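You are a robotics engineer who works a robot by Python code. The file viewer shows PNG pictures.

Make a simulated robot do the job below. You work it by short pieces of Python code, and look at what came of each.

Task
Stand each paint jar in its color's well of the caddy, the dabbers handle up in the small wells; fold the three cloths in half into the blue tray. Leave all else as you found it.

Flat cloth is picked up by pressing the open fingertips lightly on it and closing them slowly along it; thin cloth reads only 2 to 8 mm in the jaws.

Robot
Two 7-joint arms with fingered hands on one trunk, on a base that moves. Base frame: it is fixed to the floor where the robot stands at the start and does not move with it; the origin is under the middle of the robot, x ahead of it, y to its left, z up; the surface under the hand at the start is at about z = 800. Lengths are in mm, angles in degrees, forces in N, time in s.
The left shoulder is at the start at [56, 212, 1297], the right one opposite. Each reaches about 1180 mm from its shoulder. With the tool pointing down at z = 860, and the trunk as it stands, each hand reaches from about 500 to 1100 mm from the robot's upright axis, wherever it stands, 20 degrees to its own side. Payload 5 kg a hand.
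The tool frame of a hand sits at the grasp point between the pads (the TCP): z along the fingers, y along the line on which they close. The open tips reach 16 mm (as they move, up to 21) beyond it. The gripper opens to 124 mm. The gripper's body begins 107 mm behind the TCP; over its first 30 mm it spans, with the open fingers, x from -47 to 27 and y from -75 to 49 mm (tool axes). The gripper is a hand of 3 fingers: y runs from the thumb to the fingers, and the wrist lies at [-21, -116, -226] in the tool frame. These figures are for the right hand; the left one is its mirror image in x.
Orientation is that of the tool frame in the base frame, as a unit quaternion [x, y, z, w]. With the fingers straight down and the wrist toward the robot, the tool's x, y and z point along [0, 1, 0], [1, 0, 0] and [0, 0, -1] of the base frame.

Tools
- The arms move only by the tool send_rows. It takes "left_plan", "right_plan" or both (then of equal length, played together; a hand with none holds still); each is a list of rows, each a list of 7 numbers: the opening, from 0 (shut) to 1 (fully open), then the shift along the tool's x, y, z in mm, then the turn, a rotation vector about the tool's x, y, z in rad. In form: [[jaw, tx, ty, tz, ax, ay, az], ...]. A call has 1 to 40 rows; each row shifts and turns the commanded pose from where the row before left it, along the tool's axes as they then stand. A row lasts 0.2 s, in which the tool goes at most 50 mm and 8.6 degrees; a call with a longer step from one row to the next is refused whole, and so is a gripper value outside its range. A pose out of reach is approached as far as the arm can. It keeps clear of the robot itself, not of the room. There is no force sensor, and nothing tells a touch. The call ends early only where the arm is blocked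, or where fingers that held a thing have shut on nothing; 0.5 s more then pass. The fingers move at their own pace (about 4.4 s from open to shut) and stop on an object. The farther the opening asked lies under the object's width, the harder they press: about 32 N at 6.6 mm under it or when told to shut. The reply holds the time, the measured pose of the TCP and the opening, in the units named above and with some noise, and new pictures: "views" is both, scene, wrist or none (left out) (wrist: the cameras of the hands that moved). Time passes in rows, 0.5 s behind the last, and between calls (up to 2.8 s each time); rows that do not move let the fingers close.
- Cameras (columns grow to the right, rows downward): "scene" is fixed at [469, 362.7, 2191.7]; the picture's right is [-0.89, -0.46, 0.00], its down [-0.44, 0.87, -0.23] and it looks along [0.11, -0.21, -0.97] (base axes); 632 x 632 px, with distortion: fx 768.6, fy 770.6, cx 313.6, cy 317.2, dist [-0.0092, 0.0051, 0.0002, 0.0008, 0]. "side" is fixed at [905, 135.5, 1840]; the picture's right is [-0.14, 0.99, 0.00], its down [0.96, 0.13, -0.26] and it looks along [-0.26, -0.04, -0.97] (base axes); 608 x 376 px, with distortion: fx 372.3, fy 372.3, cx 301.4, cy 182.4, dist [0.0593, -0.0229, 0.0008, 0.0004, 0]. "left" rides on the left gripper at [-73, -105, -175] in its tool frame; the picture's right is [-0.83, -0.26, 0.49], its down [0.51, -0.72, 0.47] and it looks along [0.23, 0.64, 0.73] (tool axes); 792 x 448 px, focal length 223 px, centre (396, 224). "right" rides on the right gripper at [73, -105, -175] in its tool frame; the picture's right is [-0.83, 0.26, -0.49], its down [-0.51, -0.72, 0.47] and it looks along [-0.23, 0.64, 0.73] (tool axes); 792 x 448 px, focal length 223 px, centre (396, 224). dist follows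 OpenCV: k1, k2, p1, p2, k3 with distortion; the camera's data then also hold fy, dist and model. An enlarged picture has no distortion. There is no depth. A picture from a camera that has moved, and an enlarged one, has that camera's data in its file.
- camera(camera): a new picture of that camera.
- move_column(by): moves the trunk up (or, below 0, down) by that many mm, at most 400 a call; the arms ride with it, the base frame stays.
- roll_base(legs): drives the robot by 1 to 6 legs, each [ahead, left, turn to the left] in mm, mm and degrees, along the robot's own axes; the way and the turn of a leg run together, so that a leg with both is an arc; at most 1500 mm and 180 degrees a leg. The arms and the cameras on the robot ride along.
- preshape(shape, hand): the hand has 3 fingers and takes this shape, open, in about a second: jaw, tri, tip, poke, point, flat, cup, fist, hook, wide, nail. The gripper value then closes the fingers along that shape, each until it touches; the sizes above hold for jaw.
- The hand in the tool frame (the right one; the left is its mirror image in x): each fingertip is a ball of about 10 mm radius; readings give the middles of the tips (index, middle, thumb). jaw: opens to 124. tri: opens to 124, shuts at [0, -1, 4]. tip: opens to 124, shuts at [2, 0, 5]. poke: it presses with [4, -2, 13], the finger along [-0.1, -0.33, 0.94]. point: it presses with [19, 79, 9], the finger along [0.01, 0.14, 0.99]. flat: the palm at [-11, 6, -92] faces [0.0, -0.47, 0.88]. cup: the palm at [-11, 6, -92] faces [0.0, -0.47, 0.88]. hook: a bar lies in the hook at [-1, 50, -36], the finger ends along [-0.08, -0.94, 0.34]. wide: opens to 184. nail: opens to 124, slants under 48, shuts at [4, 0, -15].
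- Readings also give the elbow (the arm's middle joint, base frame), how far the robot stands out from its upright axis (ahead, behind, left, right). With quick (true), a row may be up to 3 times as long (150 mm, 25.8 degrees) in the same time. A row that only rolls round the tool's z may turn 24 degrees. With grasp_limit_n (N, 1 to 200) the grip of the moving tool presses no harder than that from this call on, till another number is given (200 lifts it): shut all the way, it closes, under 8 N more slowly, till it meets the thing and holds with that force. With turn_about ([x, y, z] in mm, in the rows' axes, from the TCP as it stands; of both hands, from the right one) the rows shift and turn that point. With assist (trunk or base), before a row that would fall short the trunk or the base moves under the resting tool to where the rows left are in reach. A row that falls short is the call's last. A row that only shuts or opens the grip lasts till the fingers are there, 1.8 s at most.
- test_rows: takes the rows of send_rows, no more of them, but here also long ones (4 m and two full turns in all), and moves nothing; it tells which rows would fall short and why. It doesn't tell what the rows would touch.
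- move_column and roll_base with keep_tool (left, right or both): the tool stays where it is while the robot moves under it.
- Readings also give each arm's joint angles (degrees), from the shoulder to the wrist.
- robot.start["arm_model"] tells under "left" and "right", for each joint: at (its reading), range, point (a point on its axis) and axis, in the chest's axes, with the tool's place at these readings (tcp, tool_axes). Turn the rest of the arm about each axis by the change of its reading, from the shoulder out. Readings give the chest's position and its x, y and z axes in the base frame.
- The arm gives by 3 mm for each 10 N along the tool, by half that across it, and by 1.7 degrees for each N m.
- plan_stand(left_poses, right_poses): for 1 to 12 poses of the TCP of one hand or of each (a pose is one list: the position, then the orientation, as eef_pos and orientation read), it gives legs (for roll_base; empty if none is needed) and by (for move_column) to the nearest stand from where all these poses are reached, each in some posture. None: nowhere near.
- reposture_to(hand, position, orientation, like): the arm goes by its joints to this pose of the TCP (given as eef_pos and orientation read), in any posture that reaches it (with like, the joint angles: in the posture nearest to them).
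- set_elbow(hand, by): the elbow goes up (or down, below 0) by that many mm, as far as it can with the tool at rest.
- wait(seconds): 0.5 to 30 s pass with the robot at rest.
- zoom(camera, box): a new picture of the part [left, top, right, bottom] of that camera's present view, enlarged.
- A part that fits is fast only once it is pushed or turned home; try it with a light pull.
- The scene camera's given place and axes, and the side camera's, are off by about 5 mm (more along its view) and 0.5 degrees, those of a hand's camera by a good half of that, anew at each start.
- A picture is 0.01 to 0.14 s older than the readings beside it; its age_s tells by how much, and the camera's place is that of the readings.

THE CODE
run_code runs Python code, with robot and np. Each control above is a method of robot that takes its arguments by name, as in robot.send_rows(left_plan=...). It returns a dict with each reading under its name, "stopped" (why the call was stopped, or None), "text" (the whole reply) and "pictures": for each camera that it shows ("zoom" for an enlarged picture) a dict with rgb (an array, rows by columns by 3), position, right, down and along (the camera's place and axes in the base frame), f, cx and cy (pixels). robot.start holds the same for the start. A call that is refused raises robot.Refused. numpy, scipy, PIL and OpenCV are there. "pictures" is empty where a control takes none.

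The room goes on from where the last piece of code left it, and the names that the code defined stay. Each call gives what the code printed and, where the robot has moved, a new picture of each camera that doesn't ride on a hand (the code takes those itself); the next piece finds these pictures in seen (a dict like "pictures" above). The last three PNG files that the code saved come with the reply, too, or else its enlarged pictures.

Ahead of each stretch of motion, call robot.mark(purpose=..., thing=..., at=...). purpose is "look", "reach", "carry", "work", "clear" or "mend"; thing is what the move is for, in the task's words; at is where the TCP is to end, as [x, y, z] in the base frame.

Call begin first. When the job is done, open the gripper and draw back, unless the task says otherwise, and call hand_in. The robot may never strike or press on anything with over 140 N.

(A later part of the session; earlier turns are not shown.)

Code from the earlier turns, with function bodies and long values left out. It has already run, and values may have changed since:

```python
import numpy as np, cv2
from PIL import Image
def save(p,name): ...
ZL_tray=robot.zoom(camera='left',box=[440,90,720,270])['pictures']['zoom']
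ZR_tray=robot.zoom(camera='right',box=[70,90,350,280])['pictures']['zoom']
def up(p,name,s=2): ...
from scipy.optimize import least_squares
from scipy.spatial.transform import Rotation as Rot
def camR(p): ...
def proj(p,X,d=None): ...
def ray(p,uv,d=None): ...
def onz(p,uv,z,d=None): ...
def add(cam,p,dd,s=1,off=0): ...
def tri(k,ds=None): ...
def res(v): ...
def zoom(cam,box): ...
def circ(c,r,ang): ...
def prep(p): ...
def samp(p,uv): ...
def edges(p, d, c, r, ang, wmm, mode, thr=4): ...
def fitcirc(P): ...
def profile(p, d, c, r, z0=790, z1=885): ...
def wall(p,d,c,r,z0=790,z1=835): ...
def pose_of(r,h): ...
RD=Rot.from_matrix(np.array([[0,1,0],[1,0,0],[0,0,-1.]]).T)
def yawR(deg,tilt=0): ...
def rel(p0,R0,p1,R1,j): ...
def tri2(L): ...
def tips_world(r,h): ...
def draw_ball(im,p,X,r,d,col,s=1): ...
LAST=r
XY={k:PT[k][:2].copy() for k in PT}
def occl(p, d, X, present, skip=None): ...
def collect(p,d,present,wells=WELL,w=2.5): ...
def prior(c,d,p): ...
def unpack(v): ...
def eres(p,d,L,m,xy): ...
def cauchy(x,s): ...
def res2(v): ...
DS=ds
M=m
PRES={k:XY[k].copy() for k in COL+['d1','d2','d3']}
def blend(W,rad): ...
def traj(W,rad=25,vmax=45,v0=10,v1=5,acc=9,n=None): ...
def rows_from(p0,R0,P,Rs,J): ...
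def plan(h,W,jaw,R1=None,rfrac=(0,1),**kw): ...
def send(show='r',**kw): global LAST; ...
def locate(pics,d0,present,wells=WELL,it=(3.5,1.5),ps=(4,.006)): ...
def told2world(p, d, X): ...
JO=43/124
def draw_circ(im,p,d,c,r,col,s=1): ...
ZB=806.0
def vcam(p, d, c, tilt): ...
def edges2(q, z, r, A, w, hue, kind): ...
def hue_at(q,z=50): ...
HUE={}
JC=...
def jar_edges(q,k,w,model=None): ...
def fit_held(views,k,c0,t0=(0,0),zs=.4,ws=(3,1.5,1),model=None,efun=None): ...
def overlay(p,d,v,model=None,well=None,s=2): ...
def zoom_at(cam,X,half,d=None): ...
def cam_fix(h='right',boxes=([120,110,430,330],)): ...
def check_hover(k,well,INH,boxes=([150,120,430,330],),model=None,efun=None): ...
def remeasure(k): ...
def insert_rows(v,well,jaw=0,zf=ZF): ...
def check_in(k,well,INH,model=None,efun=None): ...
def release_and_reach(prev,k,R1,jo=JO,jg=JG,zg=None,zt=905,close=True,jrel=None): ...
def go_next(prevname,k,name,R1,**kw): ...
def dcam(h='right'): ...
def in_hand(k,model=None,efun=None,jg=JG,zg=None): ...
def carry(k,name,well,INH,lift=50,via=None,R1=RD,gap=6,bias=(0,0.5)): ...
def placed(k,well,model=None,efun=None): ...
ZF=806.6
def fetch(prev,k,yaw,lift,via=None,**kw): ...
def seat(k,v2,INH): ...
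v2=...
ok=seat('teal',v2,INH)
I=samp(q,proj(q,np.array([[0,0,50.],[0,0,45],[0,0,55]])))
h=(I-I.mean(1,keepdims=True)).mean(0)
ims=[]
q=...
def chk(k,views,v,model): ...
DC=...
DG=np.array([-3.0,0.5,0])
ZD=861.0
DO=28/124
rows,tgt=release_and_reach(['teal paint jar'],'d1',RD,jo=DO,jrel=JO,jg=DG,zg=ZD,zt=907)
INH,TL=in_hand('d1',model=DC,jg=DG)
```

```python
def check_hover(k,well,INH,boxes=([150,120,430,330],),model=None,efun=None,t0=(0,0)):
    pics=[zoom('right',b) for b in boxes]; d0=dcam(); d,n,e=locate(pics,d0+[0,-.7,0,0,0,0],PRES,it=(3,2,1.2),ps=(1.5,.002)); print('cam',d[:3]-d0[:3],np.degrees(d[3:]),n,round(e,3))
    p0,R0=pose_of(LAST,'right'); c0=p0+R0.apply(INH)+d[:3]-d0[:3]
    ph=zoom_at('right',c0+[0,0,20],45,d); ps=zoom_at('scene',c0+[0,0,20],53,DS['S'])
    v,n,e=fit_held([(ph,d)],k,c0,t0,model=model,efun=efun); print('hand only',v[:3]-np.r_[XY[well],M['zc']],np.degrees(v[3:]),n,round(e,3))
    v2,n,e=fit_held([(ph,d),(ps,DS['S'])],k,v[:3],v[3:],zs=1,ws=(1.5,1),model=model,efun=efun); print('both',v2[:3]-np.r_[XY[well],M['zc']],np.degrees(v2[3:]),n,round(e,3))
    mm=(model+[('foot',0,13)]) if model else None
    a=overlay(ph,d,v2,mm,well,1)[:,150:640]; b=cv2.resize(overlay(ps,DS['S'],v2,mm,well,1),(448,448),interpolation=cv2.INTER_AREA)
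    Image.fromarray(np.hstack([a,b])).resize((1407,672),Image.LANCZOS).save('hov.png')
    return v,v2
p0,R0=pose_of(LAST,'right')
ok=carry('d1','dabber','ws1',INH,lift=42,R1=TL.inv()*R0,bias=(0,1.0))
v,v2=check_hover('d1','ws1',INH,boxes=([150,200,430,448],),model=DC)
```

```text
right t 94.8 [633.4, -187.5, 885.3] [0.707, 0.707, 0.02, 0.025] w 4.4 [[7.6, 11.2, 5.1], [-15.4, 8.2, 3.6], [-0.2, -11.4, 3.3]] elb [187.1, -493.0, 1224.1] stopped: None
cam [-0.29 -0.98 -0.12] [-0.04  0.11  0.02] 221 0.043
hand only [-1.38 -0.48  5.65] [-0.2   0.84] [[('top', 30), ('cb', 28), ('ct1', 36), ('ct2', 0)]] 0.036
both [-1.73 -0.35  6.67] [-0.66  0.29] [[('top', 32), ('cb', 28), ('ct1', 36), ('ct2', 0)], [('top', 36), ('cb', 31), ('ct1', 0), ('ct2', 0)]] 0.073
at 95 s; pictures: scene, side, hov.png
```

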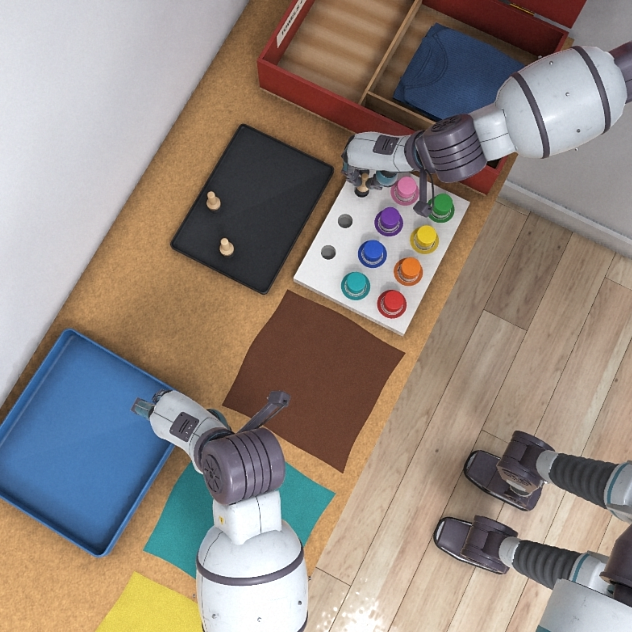

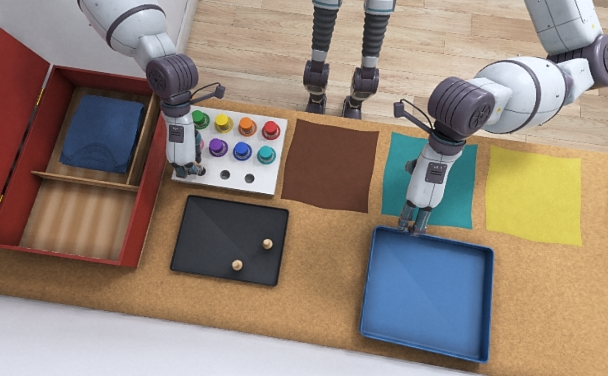

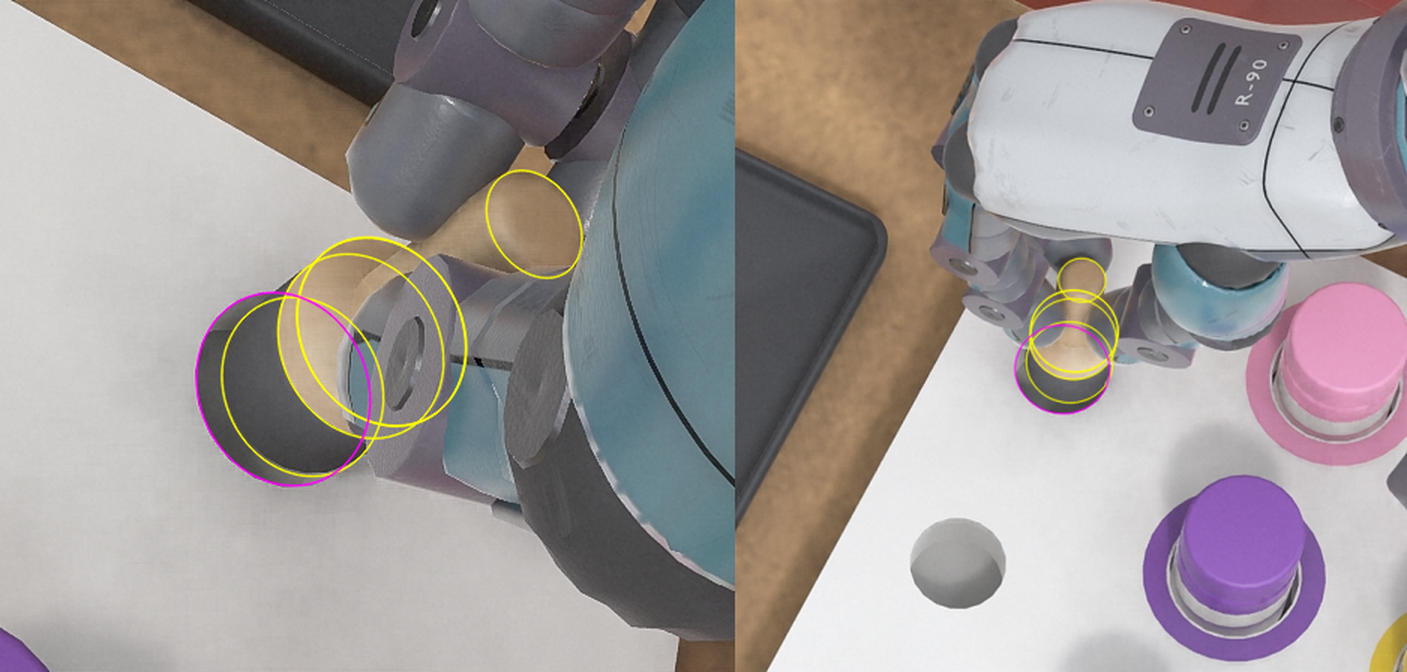

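```python
def check_in(k,well,INH,model=None,efun=None):
    p0,R0=pose_of(LAST,'right'); d=dcam()+[-.2,-.9,-.1,0,0,0]; c0=p0+R0.apply(INH)+[-.2,-.9,-.1]
    ph=zoom_at('right',c0+[0,0,25],45,d); ps=zoom_at('scene',c0+[0,0,25],53,DS['S'])
    mod=model or JC[:2]
    v,n,e=fit_held([(ph,d),(ps,DS['S'])],k,c0,zs=2,model=mod,efun=efun); print('seated',v[:3]-np.r_[XY[well],ZF],np.degrees(v[3:]),n,round(e,3))
    a=overlay(ph,d,v,mod,well,1)[:,150:640]; b=cv2.resize(overlay(ps,DS['S'],v,mod,well,1),(448,448),interpolation=cv2.INTER_AREA)
    Image.fromarray(np.hstack([a,b])).save('in.png'); return v
w=(v+v2)/2
r=send(right_plan=insert_rows(w,'ws1',zf=ZF+.2))
vi=check_in('d1','ws1',INH,model=DC)
```

```text
right t 96.3 [635.2, -187.3, 863.3] [0.707, 0.707, 0.023, 0.026] w 3.8 [[7.6, 11.2, 5.1], [-16.4, 8.0, 4.0], [-0.2, -11.4, 3.3]] elb [192.8, -491.0, 1218.9] stopped: None
seated [1.38 0.31 1.38] [-0.13 -1.04] [[('top', 30), ('cb', 28), ('ct1', 36), ('ct2', 0)], [('top', 36), ('cb', 30), ('ct1', 0), ('ct2', 0)]] 0.106
at 96 s; pictures: scene, side, in.png
```

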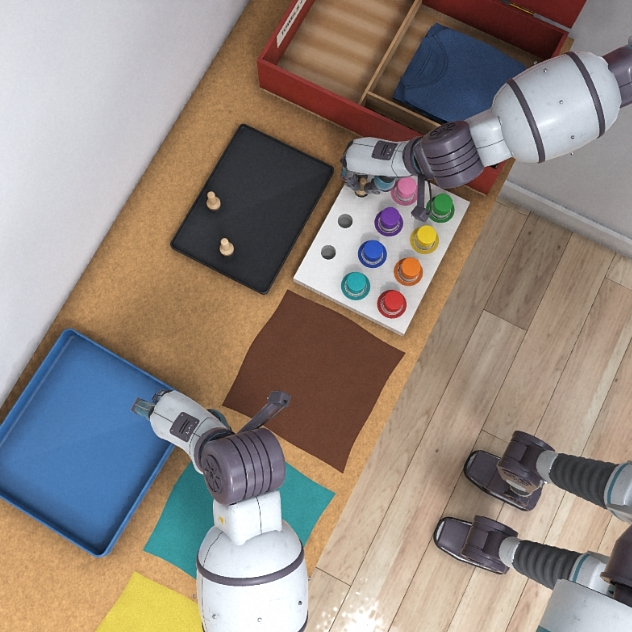

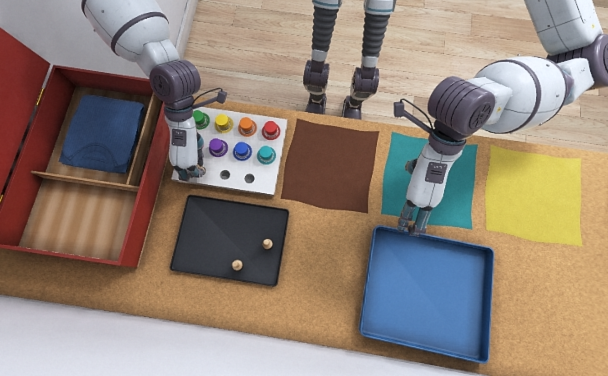

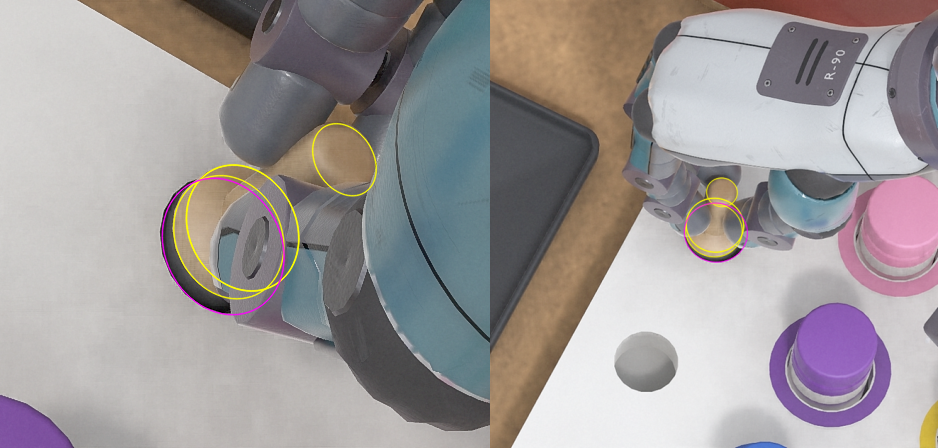

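```python
PRES['d1']=XY['ws1'].copy(); DG=np.array([-3.2,3.2,0])
def fetch_d(k,well):
    rows,tgt=release_and_reach(['dabber'],k,RD,jo=DO,jrel=DO,jg=DG,zg=ZD,zt=907)
    t=robot.test_rows(right_plan=rows)
    if 'every row is in reach' not in t['text']: print(t['text']); return None
    send(right_plan=rows[:1])
    robot.mark(purpose='reach',thing='dabber',at=[float(x) for x in tgt])
    r=send(right_plan=rows[1:]+[[0,0,0,0,0,0,0]]); print(tgt)
    INH,TL=in_hand(k,model=DC,jg=DG)
    if r['stopped'] or np.degrees(TL.magnitude())>6 or np.abs(INH-[-3,2,55.5]).max()>5: print('odd grip'); return None
    p0,R0=pose_of(LAST,'right')
    if not carry(k,'dabber',well,INH,lift=42,R1=TL.inv()*R0,bias=(0.3,1.0)): return None
    v,v2=check_hover(k,well,INH,boxes=([150,200,430,448],),model=DC); return INH,v,v2
INH,v,v2=fetch_d('d2','ws2')
```

```text
right t 97.8 [635.1, -187.1, 862.5] [0.707, 0.707, 0.023, 0.026] w 29.1 [[9.6, 23.6, 5.4], [-15.2, 24.1, 3.9], [0.2, -24.4, 2.2]] elb [192.9, -490.1, 1219.0] stopped: None
right t 102.9 [873.5, -36.0, 859.6] [0.706, 0.708, -0.001, 0.001] w 1.3 [[8.9, 6.8, 4.8], [-16.1, 10.9, 4.9], [0.1, -11.3, 3.7]] elb [413.1, -326.2, 1158.0] stopped: None
[873.46 -36.39 861.  ]
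held d2 foot in tool [-5.94  2.36 53.58] tilt [-3.82 -1.04] [[('top', 24), ('cb', 24), ('ct1', 0), ('ct2', 0)]] 0.118
right t 105.6 [636.5, -117.9, 884.2] [0.707, 0.707, 0.018, -0.031] w 1.6 [[8.1, 5.7, 3.1], [-14.9, 11.0, 5.6], [-0.7, -12.5, 2.5]] elb [232.0, -474.0, 1204.1] stopped: None
cam [ 0.09 -1.4  -0.23] [0.02 0.11 0.01] 189 0.037
hand only [0.07 0.94 6.49] [ 0.74 -0.91] [[('top', 19), ('cb', 25), ('ct1', 0), ('ct2', 0)]] 0.116
both [-0.38  1.12  7.51] [ 0.57 -1.06] [[('top', 19), ('cb', 25), ('ct1', 0), ('ct2', 0)], [('top', 7), ('cb', 25), ('ct1', 0), ('ct2', 0)]] 0.107
at 106 s; pictures: scene, side, held.png, hov.png
```

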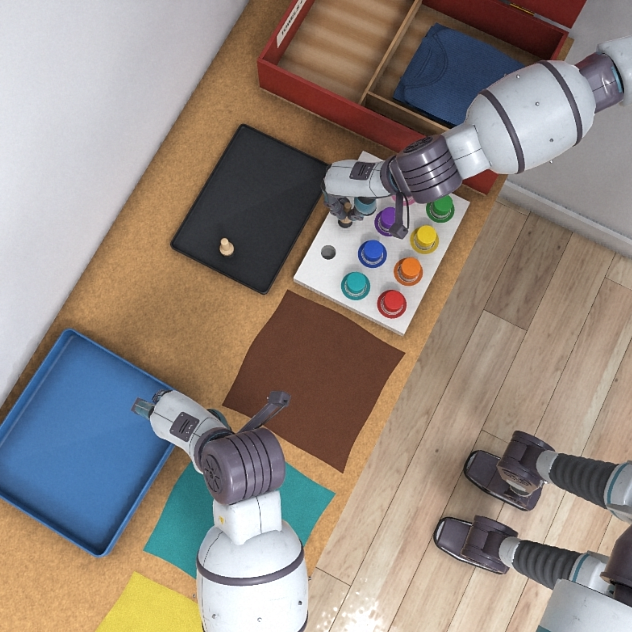

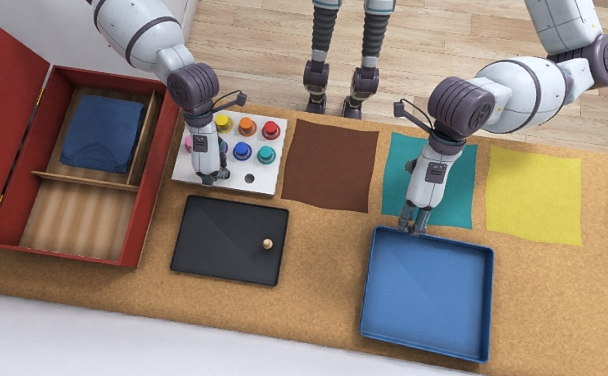

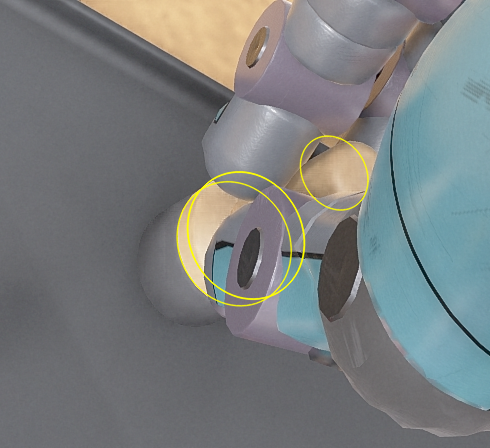

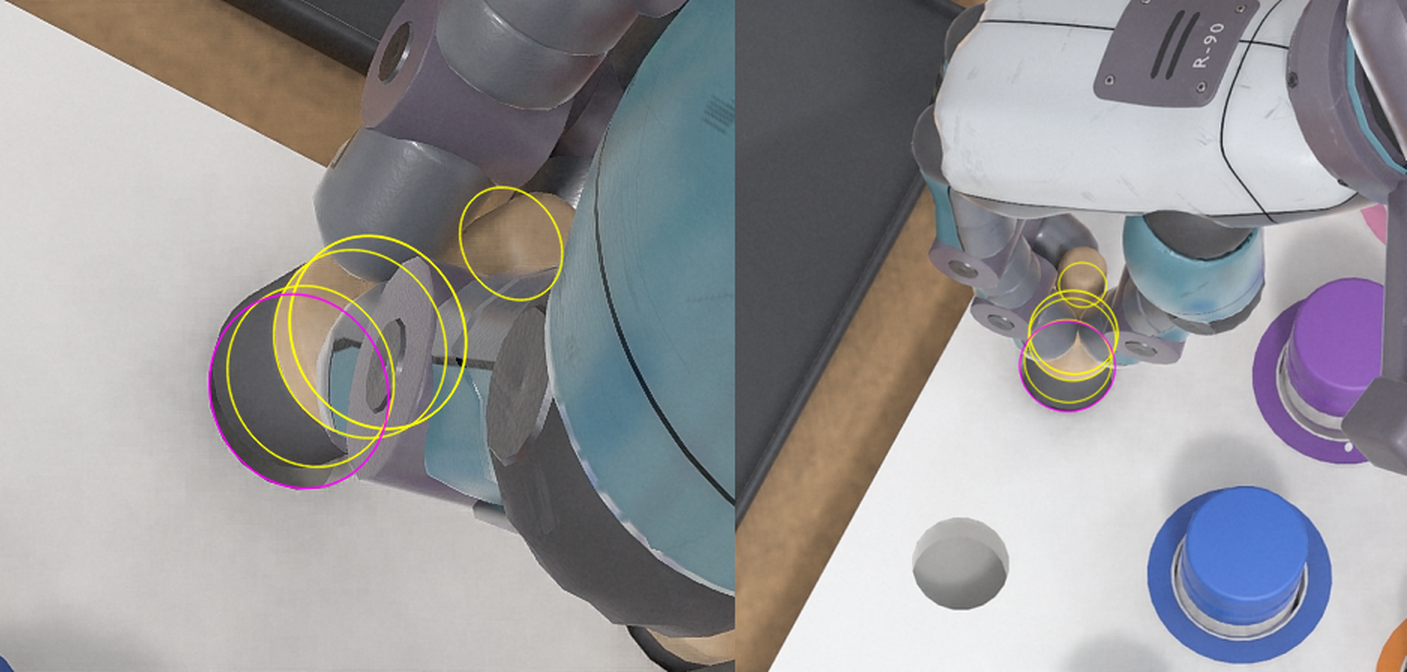

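```python
pics=[zoom('right',[150,200,430,448])]; d0=dcam(); dh,n,e=locate(pics,d0+[0,-.7,0,0,0,0],PRES,it=(3,2,1.2),ps=(1.5,.002))
c0=v2[:3]; ph=zoom_at('right',c0+[0,0,25],37.4,dh); ps=zoom_at('scene',c0+[0,0,20],52.7,DS['S']); pd=zoom_at('side',c0+[0,0,20],31.4,DS['D'])
def gam(p,g=.55,s=2,crop=None):
    im=(255*(p['rgb']/255)**g).astype(np.uint8)
    if crop: im=im[crop[1]:crop[3],crop[0]:crop[2]]
    return cv2.resize(im,None,fx=s,fy=s,interpolation=cv2.INTER_CUBIC)
Image.fromarray(gam(ph,.6,3,(230,70,560,380))).save('a.png'); Image.fromarray(gam(ps,.6,4,(216,206,416,426))).save('b.png'); Image.fromarray(gam(pd,.6,4,(204,90,404,290))).save('c.png')
```

```text
at 106 s; pictures: a.png, b.png, c.png
```

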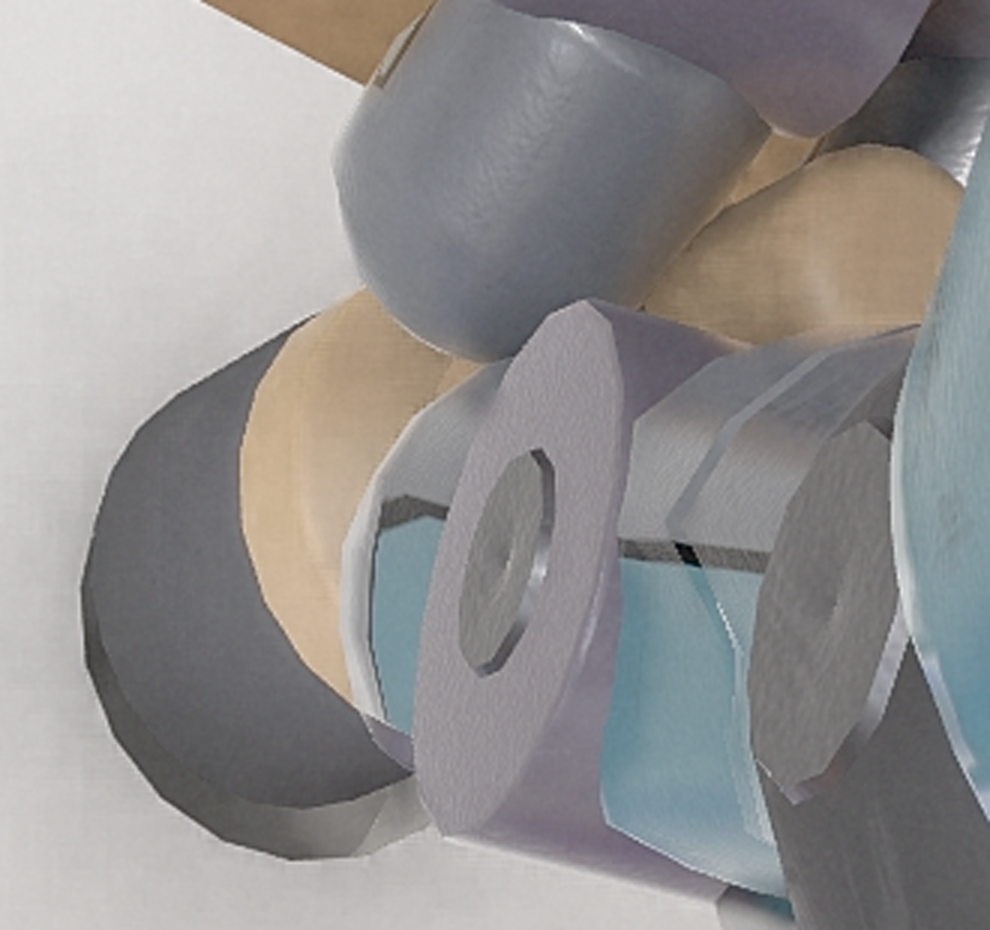

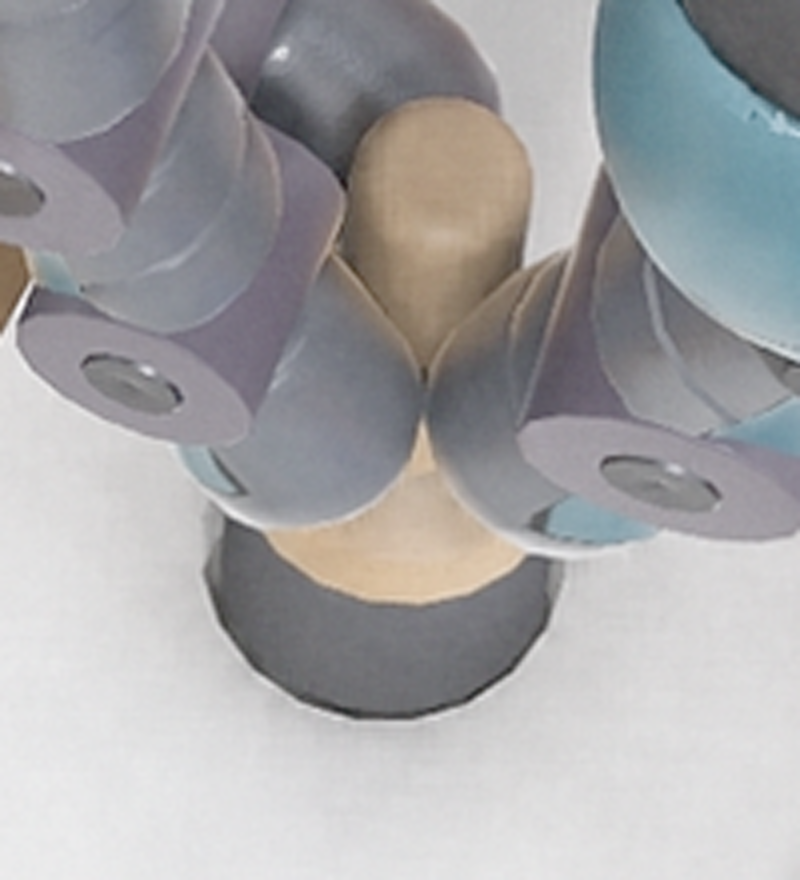

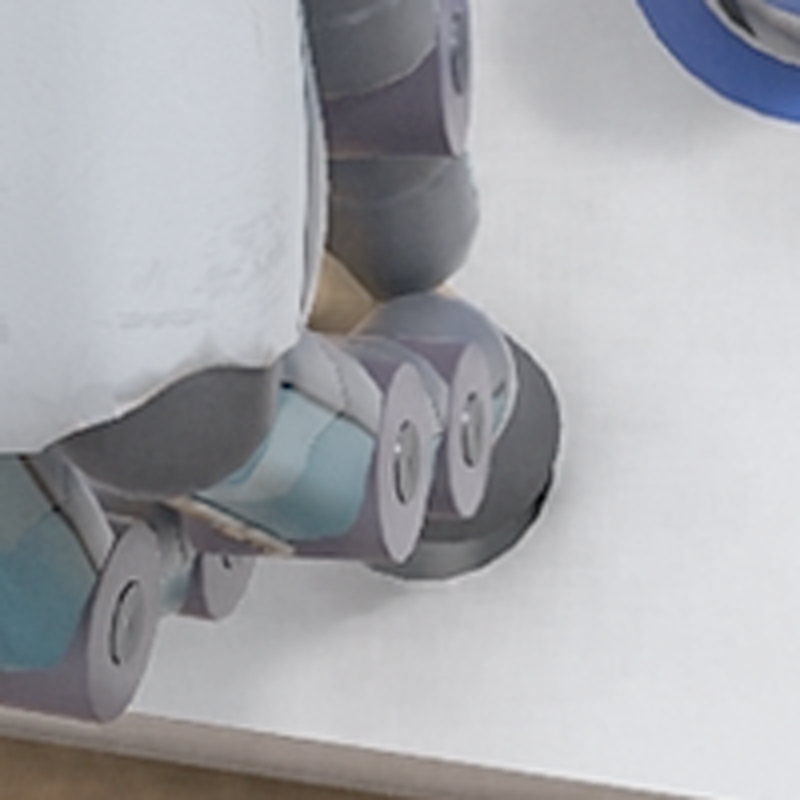

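```python
def U(L,s,o): return np.array(L,float)/s+o
OB=[(ph,dh,[(0.2,12.9,U([(135,432),(105,495),(95,600),(105,660),(135,720),(185,770),(240,800),(300,808),(360,795),(405,775)],3,(230,70))),(18,12.85,U([(262,375),(245,425),(240,490),(250,560),(280,635),(320,685)],3,(230,70))),(61.8,6.75,U([(835,153),(875,145),(915,152),(955,178)],3,(230,70)))]),
(ps,DS['S'],[(0.2,12.9,U([(222,600),(250,655),(310,700),(385,712),(460,698),(520,655),(546,600)],4,(216,206))),(18,12.85,U([(275,548),(320,585),(400,604),(470,592),(520,560)],4,(216,206))),(61.8,6.75,U([(358,145),(395,108),(445,97),(495,110),(527,150)],4,(216,206)))]),
(pd,DS['D'],[(0.2,12.9,U([(520,345),(548,385),(560,440),(548,485),(510,525),(460,545)],4,(204,90)))])]
def rr(x):
    out=[]
    for p,d_,L in OB:
        q=vcam(p,d_,x[:3],x[3:])
        for z,r_,e in L: Q=onz(q,e,z); out.append(np.hypot(Q[:,0],Q[:,1])-r_)
    return np.concatenate(out)
s=least_squares(rr,v2,x_scale=[1,1,1,.02,.02],loss='soft_l1',f_scale=.2); v3=s.x
print(v3[:3]-np.r_[XY['ws2'],M['zc']],np.degrees(v3[3:]),s.fun)
mm=DC+[('foot',0,13)]
a=overlay(ph,dh,v3,mm,'ws2',1)[:,150:640]; b=cv2.resize(overlay(ps,DS['S'],v3,mm,'ws2',1)[150:480,150:480],(448,448),interpolation=cv2.INTER_CUBIC)
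Image.fromarray(np.hstack([a,b])).resize((1407,672),Image.LANCZOS).save('hov.png')
```

```text
[-1.67  3.83  6.7 ] [8.11 2.59] [-0.04 -0.3  -0.26  0.07  0.19  0.1   0.09 -0.01  0.02  0.5   0.11  0.02 -0.06  0.03  0.27  0.31  0.11  0.05  0.23  0.34  0.36  0.43  0.36 -0.15 -0.14  0.01
 -0.01 -0.06  0.15  0.01 -0.03 -0.13 -0.1  -0.15 -0.02  0.33  0.24  0.31 -0.39 -0.11  0.19  0.03  0.07]
at 106 s; pictures: hov.png
```

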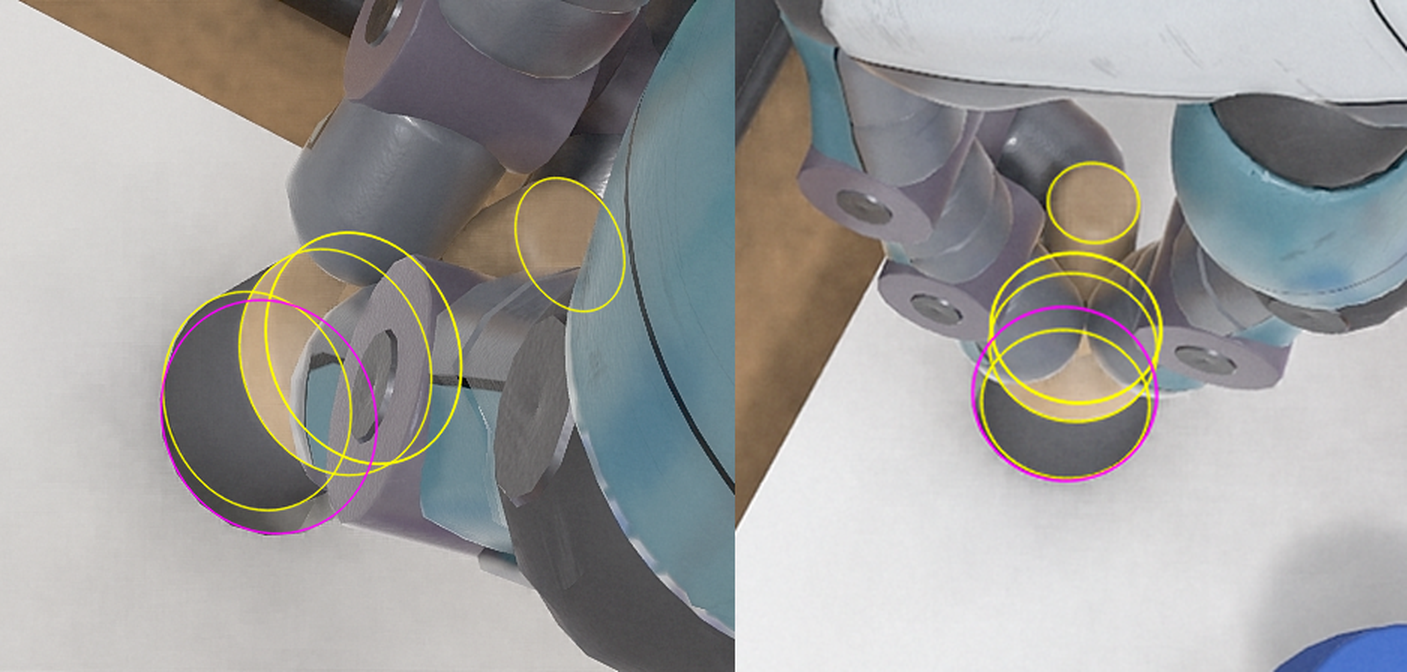

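```python
def align(v,well,gap=4.0,n=3):
    p0,R0=pose_of(LAST,'right'); foot=v[:3].copy(); goal=np.r_[XY[well],M['zc']+gap]; P=[];Rs=[]
    for u in np.linspace(0,1,n+1)[1:]:
        Q=Rot.from_rotvec(-u*np.array([v[3],v[4],0])); P.append(foot+(goal-foot)*u+Q.apply(p0-foot)); Rs.append(Q*R0)
    return rows_from(p0,R0,P,Rs,[0]*n)
p0,R0=pose_of(LAST,'right'); INH=R0.inv().apply(v3[:3]-(dh-dcam())[:3]-p0); print(INH)
r=send(right_plan=align(v3,'ws2'))
v,v2=check_hover('d2','ws2',INH,boxes=([150,200,430,448],),model=DC)
```

```text
[-2.55  0.63 53.57]
right t 106.7 [635.1, -114.2, 880.6] [0.707, 0.706, -0.017, 0.035] w 1.6 [[8.1, 5.7, 3.1], [-14.9, 11.0, 5.6], [-0.7, -12.5, 2.5]] elb [249.1, -464.1, 1192.8] stopped: None
cam [ 0.03 -0.93 -0.07] [0.02 0.14 0.01] 181 0.039
hand only [-0.98  0.32  3.7 ] [0.57 0.44] [[('top', 13), ('cb', 26), ('ct1', 0), ('ct2', 0)]] 0.031
both [-1.19  0.51  4.43] [0.3  0.11] [[('top', 13), ('cb', 26), ('ct1', 0), ('ct2', 0)], [('top', 0), ('cb', 15), ('ct1', 3), ('ct2', 2)]] 0.034
at 107 s; pictures: scene, side, hov.png
```

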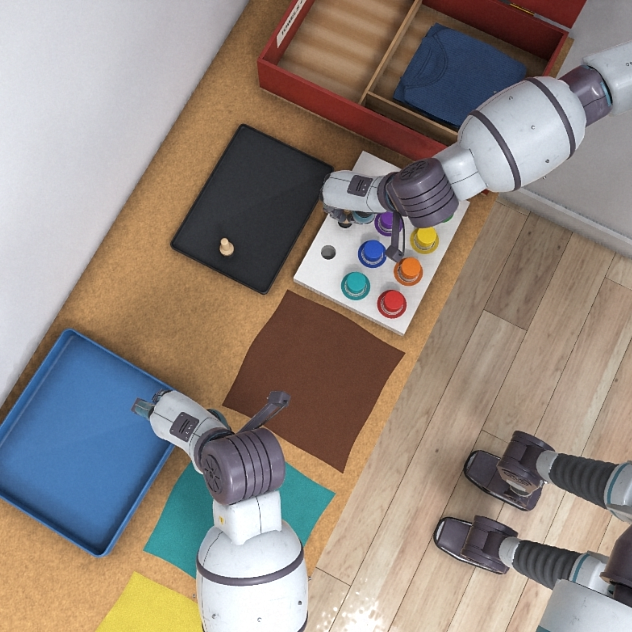

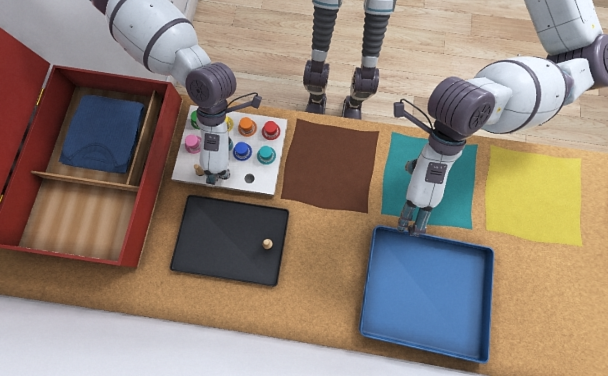

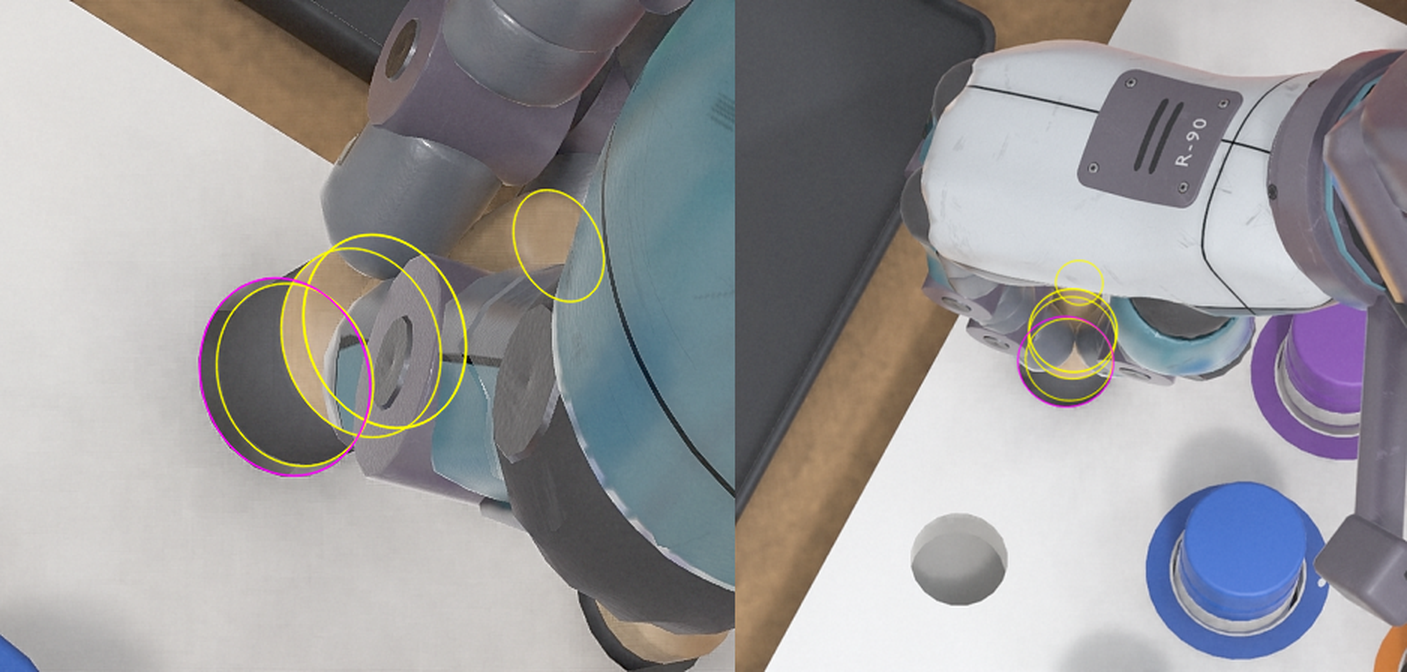

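```python
w=(v+v2)/2; w[0]+=.25
r=send(right_plan=insert_rows(w,'ws2',zf=ZF+.2))
vi=check_in('d2','ws2',INH,model=DC)
```

```text
right t 108.3 [636.6, -114.4, 860.3] [0.707, 0.706, -0.016, 0.035] w 1.3 [[7.8, 7.1, 5.6], [-16.4, 10.1, 5.1], [-0.7, -12.5, 2.5]] elb [253.0, -461.0, 1187.9] stopped: None
seated [ 0.66 -1.3   0.18] [-0.77  0.64] [[('top', 13), ('cb', 24), ('ct1', 0), ('ct2', 0)], [('top', 0), ('cb', 14), ('ct1', 0), ('ct2', 13)]] 0.058
at 108 s; pictures: scene, side, in.png
```

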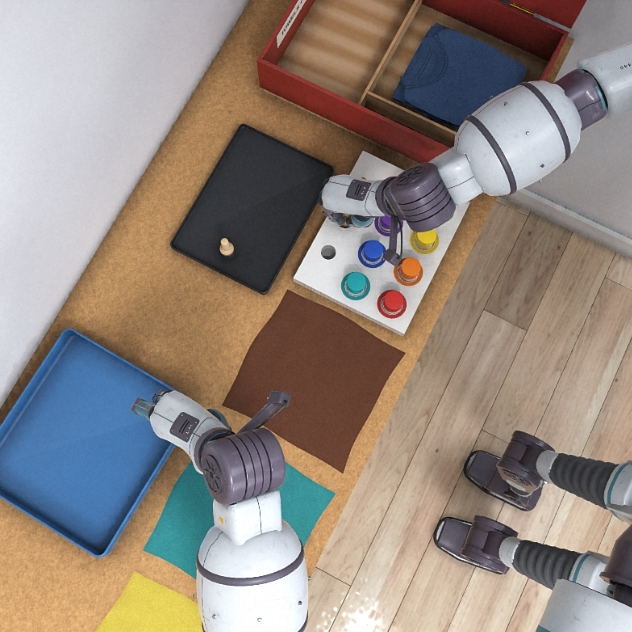

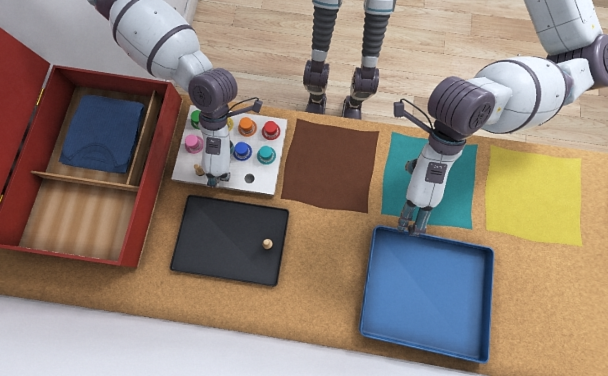

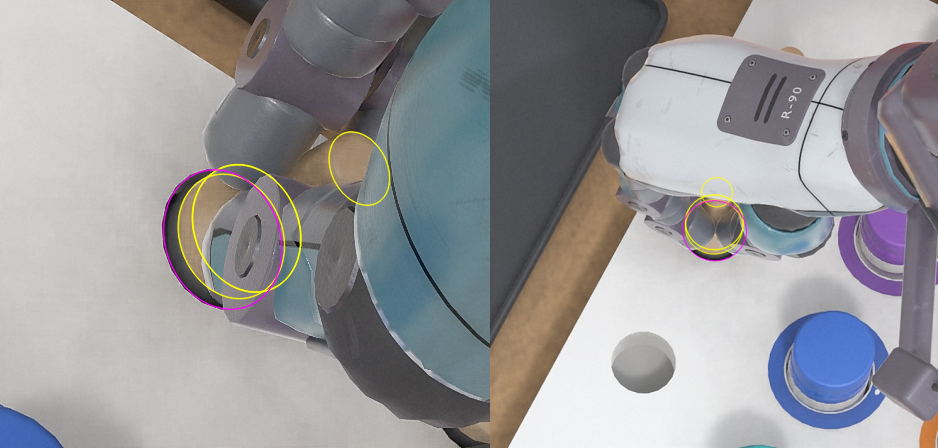

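```python
PRES['d2']=XY['ws2'].copy(); DG=np.array([-2.6,1.2,0])
rows,tgt=release_and_reach(['dabber'],'d3',RD,jo=DO,jrel=DO,jg=DG,zg=ZD,zt=907)
t=robot.test_rows(right_plan=rows); print(t['text'][:25])
send(right_plan=rows[:1])
robot.mark(purpose='reach',thing='dabber',at=[float(x) for x in tgt])
r=send(right_plan=rows[1:]+[[0,0,0,0,0,0,0]]); print(tgt)
INH,TL=in_hand('d3',model=DC,jg=DG)
```

```text
every row is in reach
rig
right t 109.7 [636.5, -114.3, 860.0] [0.707, 0.706, -0.017, 0.034] w 28.7 [[7.7, 23.6, 3.5], [-15.8, 24.3, 4.2], [0.2, -25.2, 3.2]] elb [253.0, -461.0, 1187.9] stopped: None
right t 113.8 [809.6, 32.2, 860.5] [0.707, 0.708, 0.0, 0.0] w 2.7 [[9.5, 4.8, 4.3], [-15.7, 11.6, 4.7], [0.2, -12.9, 3.1]] elb [409.2, -323.0, 1144.1] stopped: None
[810.16  31.54 861.  ]
held d3 foot in tool [-6.71 -1.61 54.44] tilt [-3.26  5.59] [[('top', 14), ('cb', 23), ('ct1', 0), ('ct2', 0)]] 0.109
at 114 s; pictures: scene, side, held.png
```

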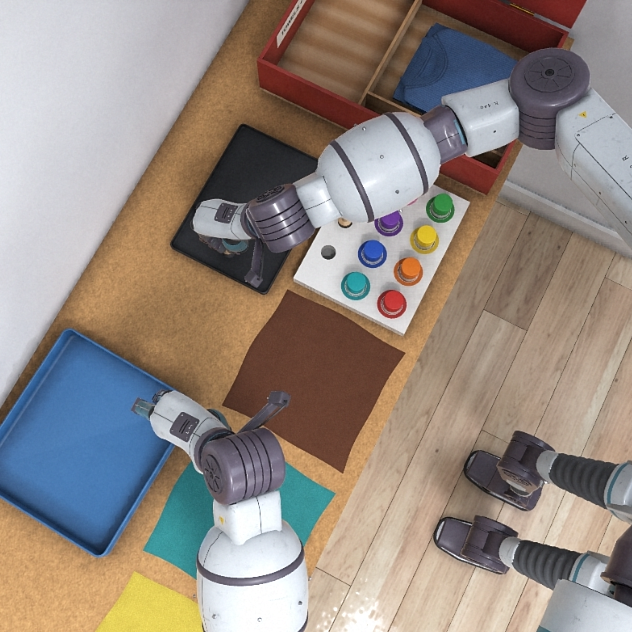

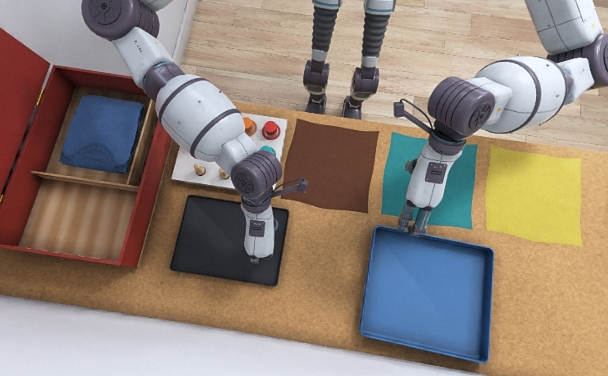

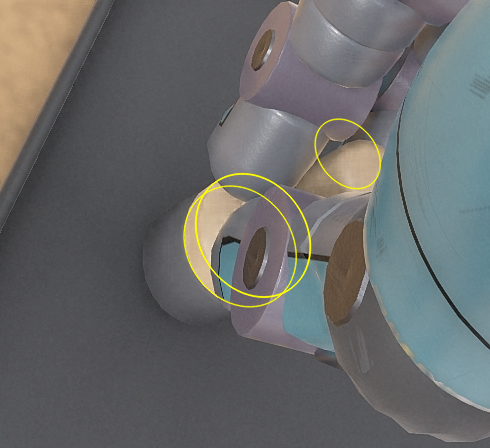

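```python
d=dcam()+[-.1,-.3,0,0,0,0]; p0,R0=pose_of(LAST,'right'); c0=np.r_[PRES['d3']+[-.5,0],ZB+.6]
ph=zoom_at('right',c0+[0,0,25],45,d)
DC2=[('top',61.8,6.75,-.1,.75,'out')]+DC[1:2]
v,n,e=fit_held([(ph,d)],'d3',c0,np.radians([4.8,1.0]),ws=(1.0,.8),model=DC2); print(v[:3],np.degrees(v[3:]),n,e)
INH=R0.inv().apply(v[:3]-[-.1,-.3,0]-p0); TL=Rot.from_rotvec([v[3],v[4],0]); print(INH)
Image.fromarray(overlay(ph,d,v,DC+[('foot',0,13)],None,2)[100:800,450:1200]).save('held.png')
```

```text
[808.57  28.86 806.64] [5.29 2.93] [[('top', 9), ('cb', 26)]] 0.04764901822008838
[-3.03 -0.93 53.86]
at 114 s; pictures: held.png
```

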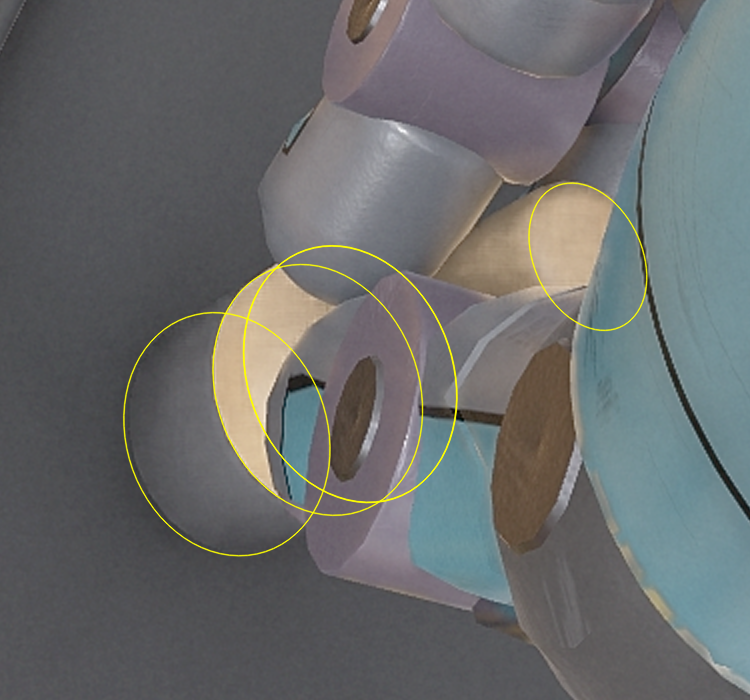

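```python
ok=carry('d3','dabber','ws3',INH,lift=42,R1=TL.inv()*R0,bias=(0.8,0.8))
v,v2=check_hover('d3','ws3',INH,boxes=([150,200,430,448],),model=DC2)
```

```text
right t 116.3 [637.6, -43.9, 883.3] [0.706, 0.706, -0.016, 0.048] w 0.7 [[7.6, 4.2, 5.8], [-16.4, 10.3, 4.7], [0.2, -12.9, 3.1]] elb [302.1, -429.0, 1171.0] stopped: None
cam [ 0.36 -0.82  0.06] [-0.01  0.14  0.02] 112 0.039
hand only [ 0.15 -1.41  6.38] [-1.03  0.68] [[('top', 6), ('cb', 26)]] 0.033
both [-0.13 -1.1   7.38] [-1.35  0.18] [[('top', 6), ('cb', 26)], [('top', 0), ('cb', 8)]] 0.037
at 116 s; pictures: scene, side, hov.png
```

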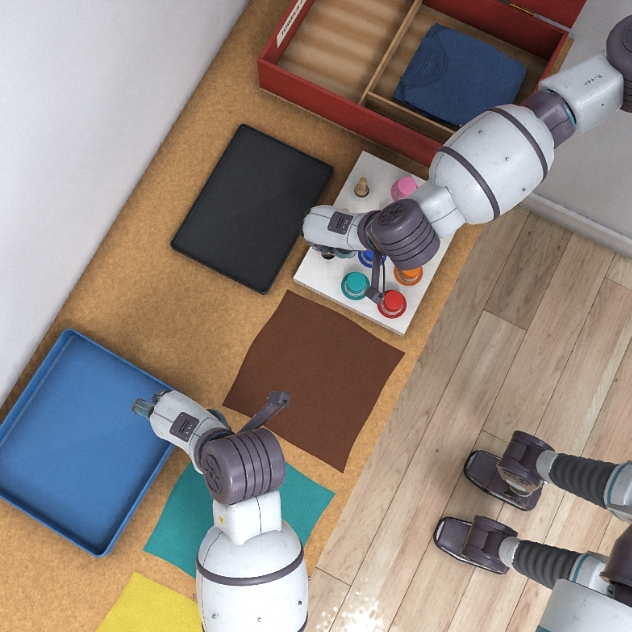

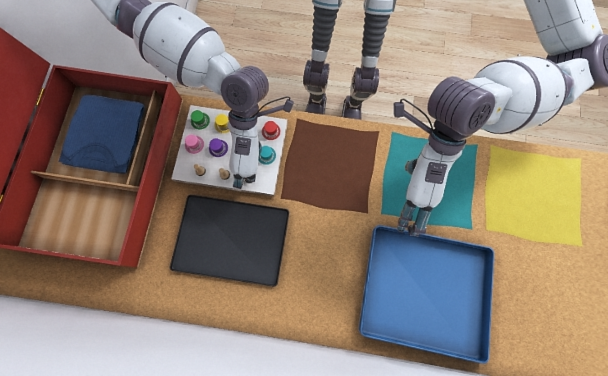

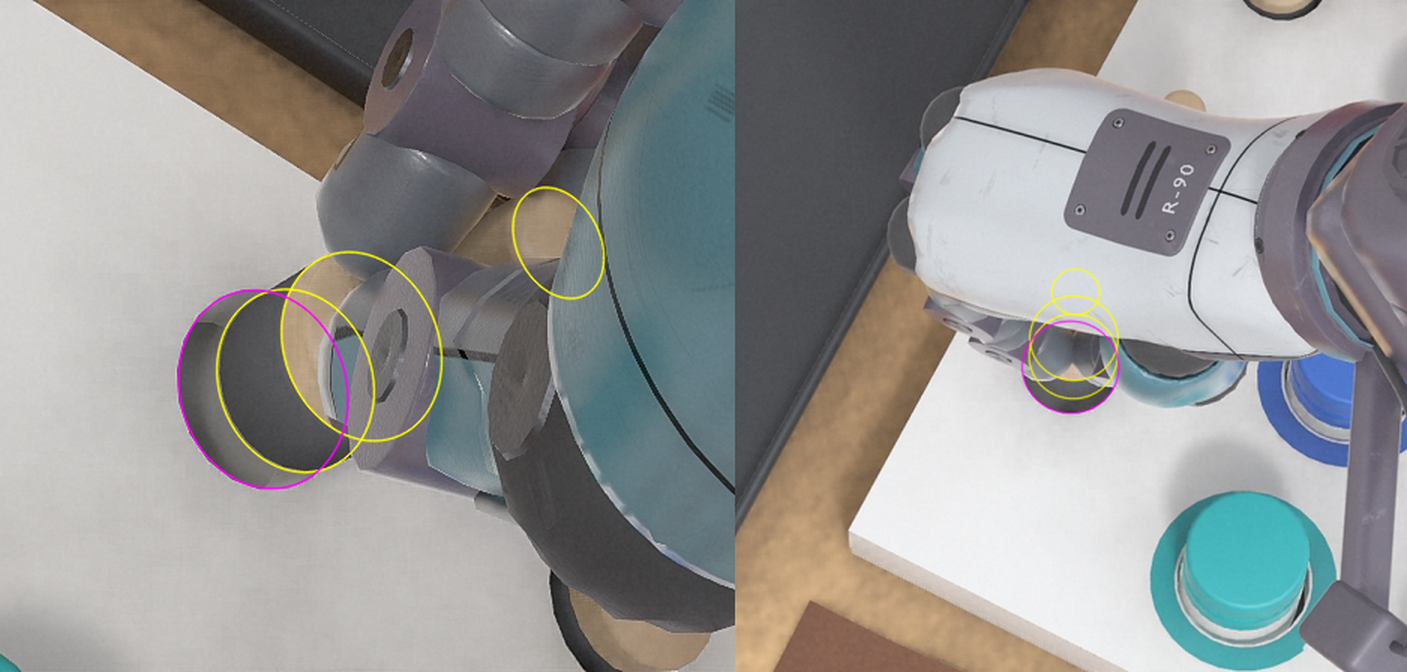

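```python
w=(v+v2)/2; w[0]+=.2; w[1]-=.15
r=send(right_plan=insert_rows(w,'ws3',zf=ZF+.2))
vi=check_in('d3','ws3',INH,model=DC2)
ZD_cl=zoom('side',[270,100,608,376]); up(ZD_cl,'a.png')
ZS_brown=zoom('scene',[215,280,415,480]); save(ZS_brown,'b.png')
```

```text
right t 117.7 [638.1, -42.2, 860.5] [0.706, 0.706, -0.017, 0.048] w 0.8 [[8.0, 3.8, 3.4], [-16.4, 10.3, 4.7], [0.2, -12.9, 3.1]] elb [303.1, -425.1, 1161.0] stopped: None
seated [ 0.17 -0.4   0.01] [-1.14  1.07] [[('top', 6), ('cb', 25)], [('top', 0), ('cb', 7)]] 0.041
at 118 s; pictures: scene, side, in.png, a.png, b.png
```

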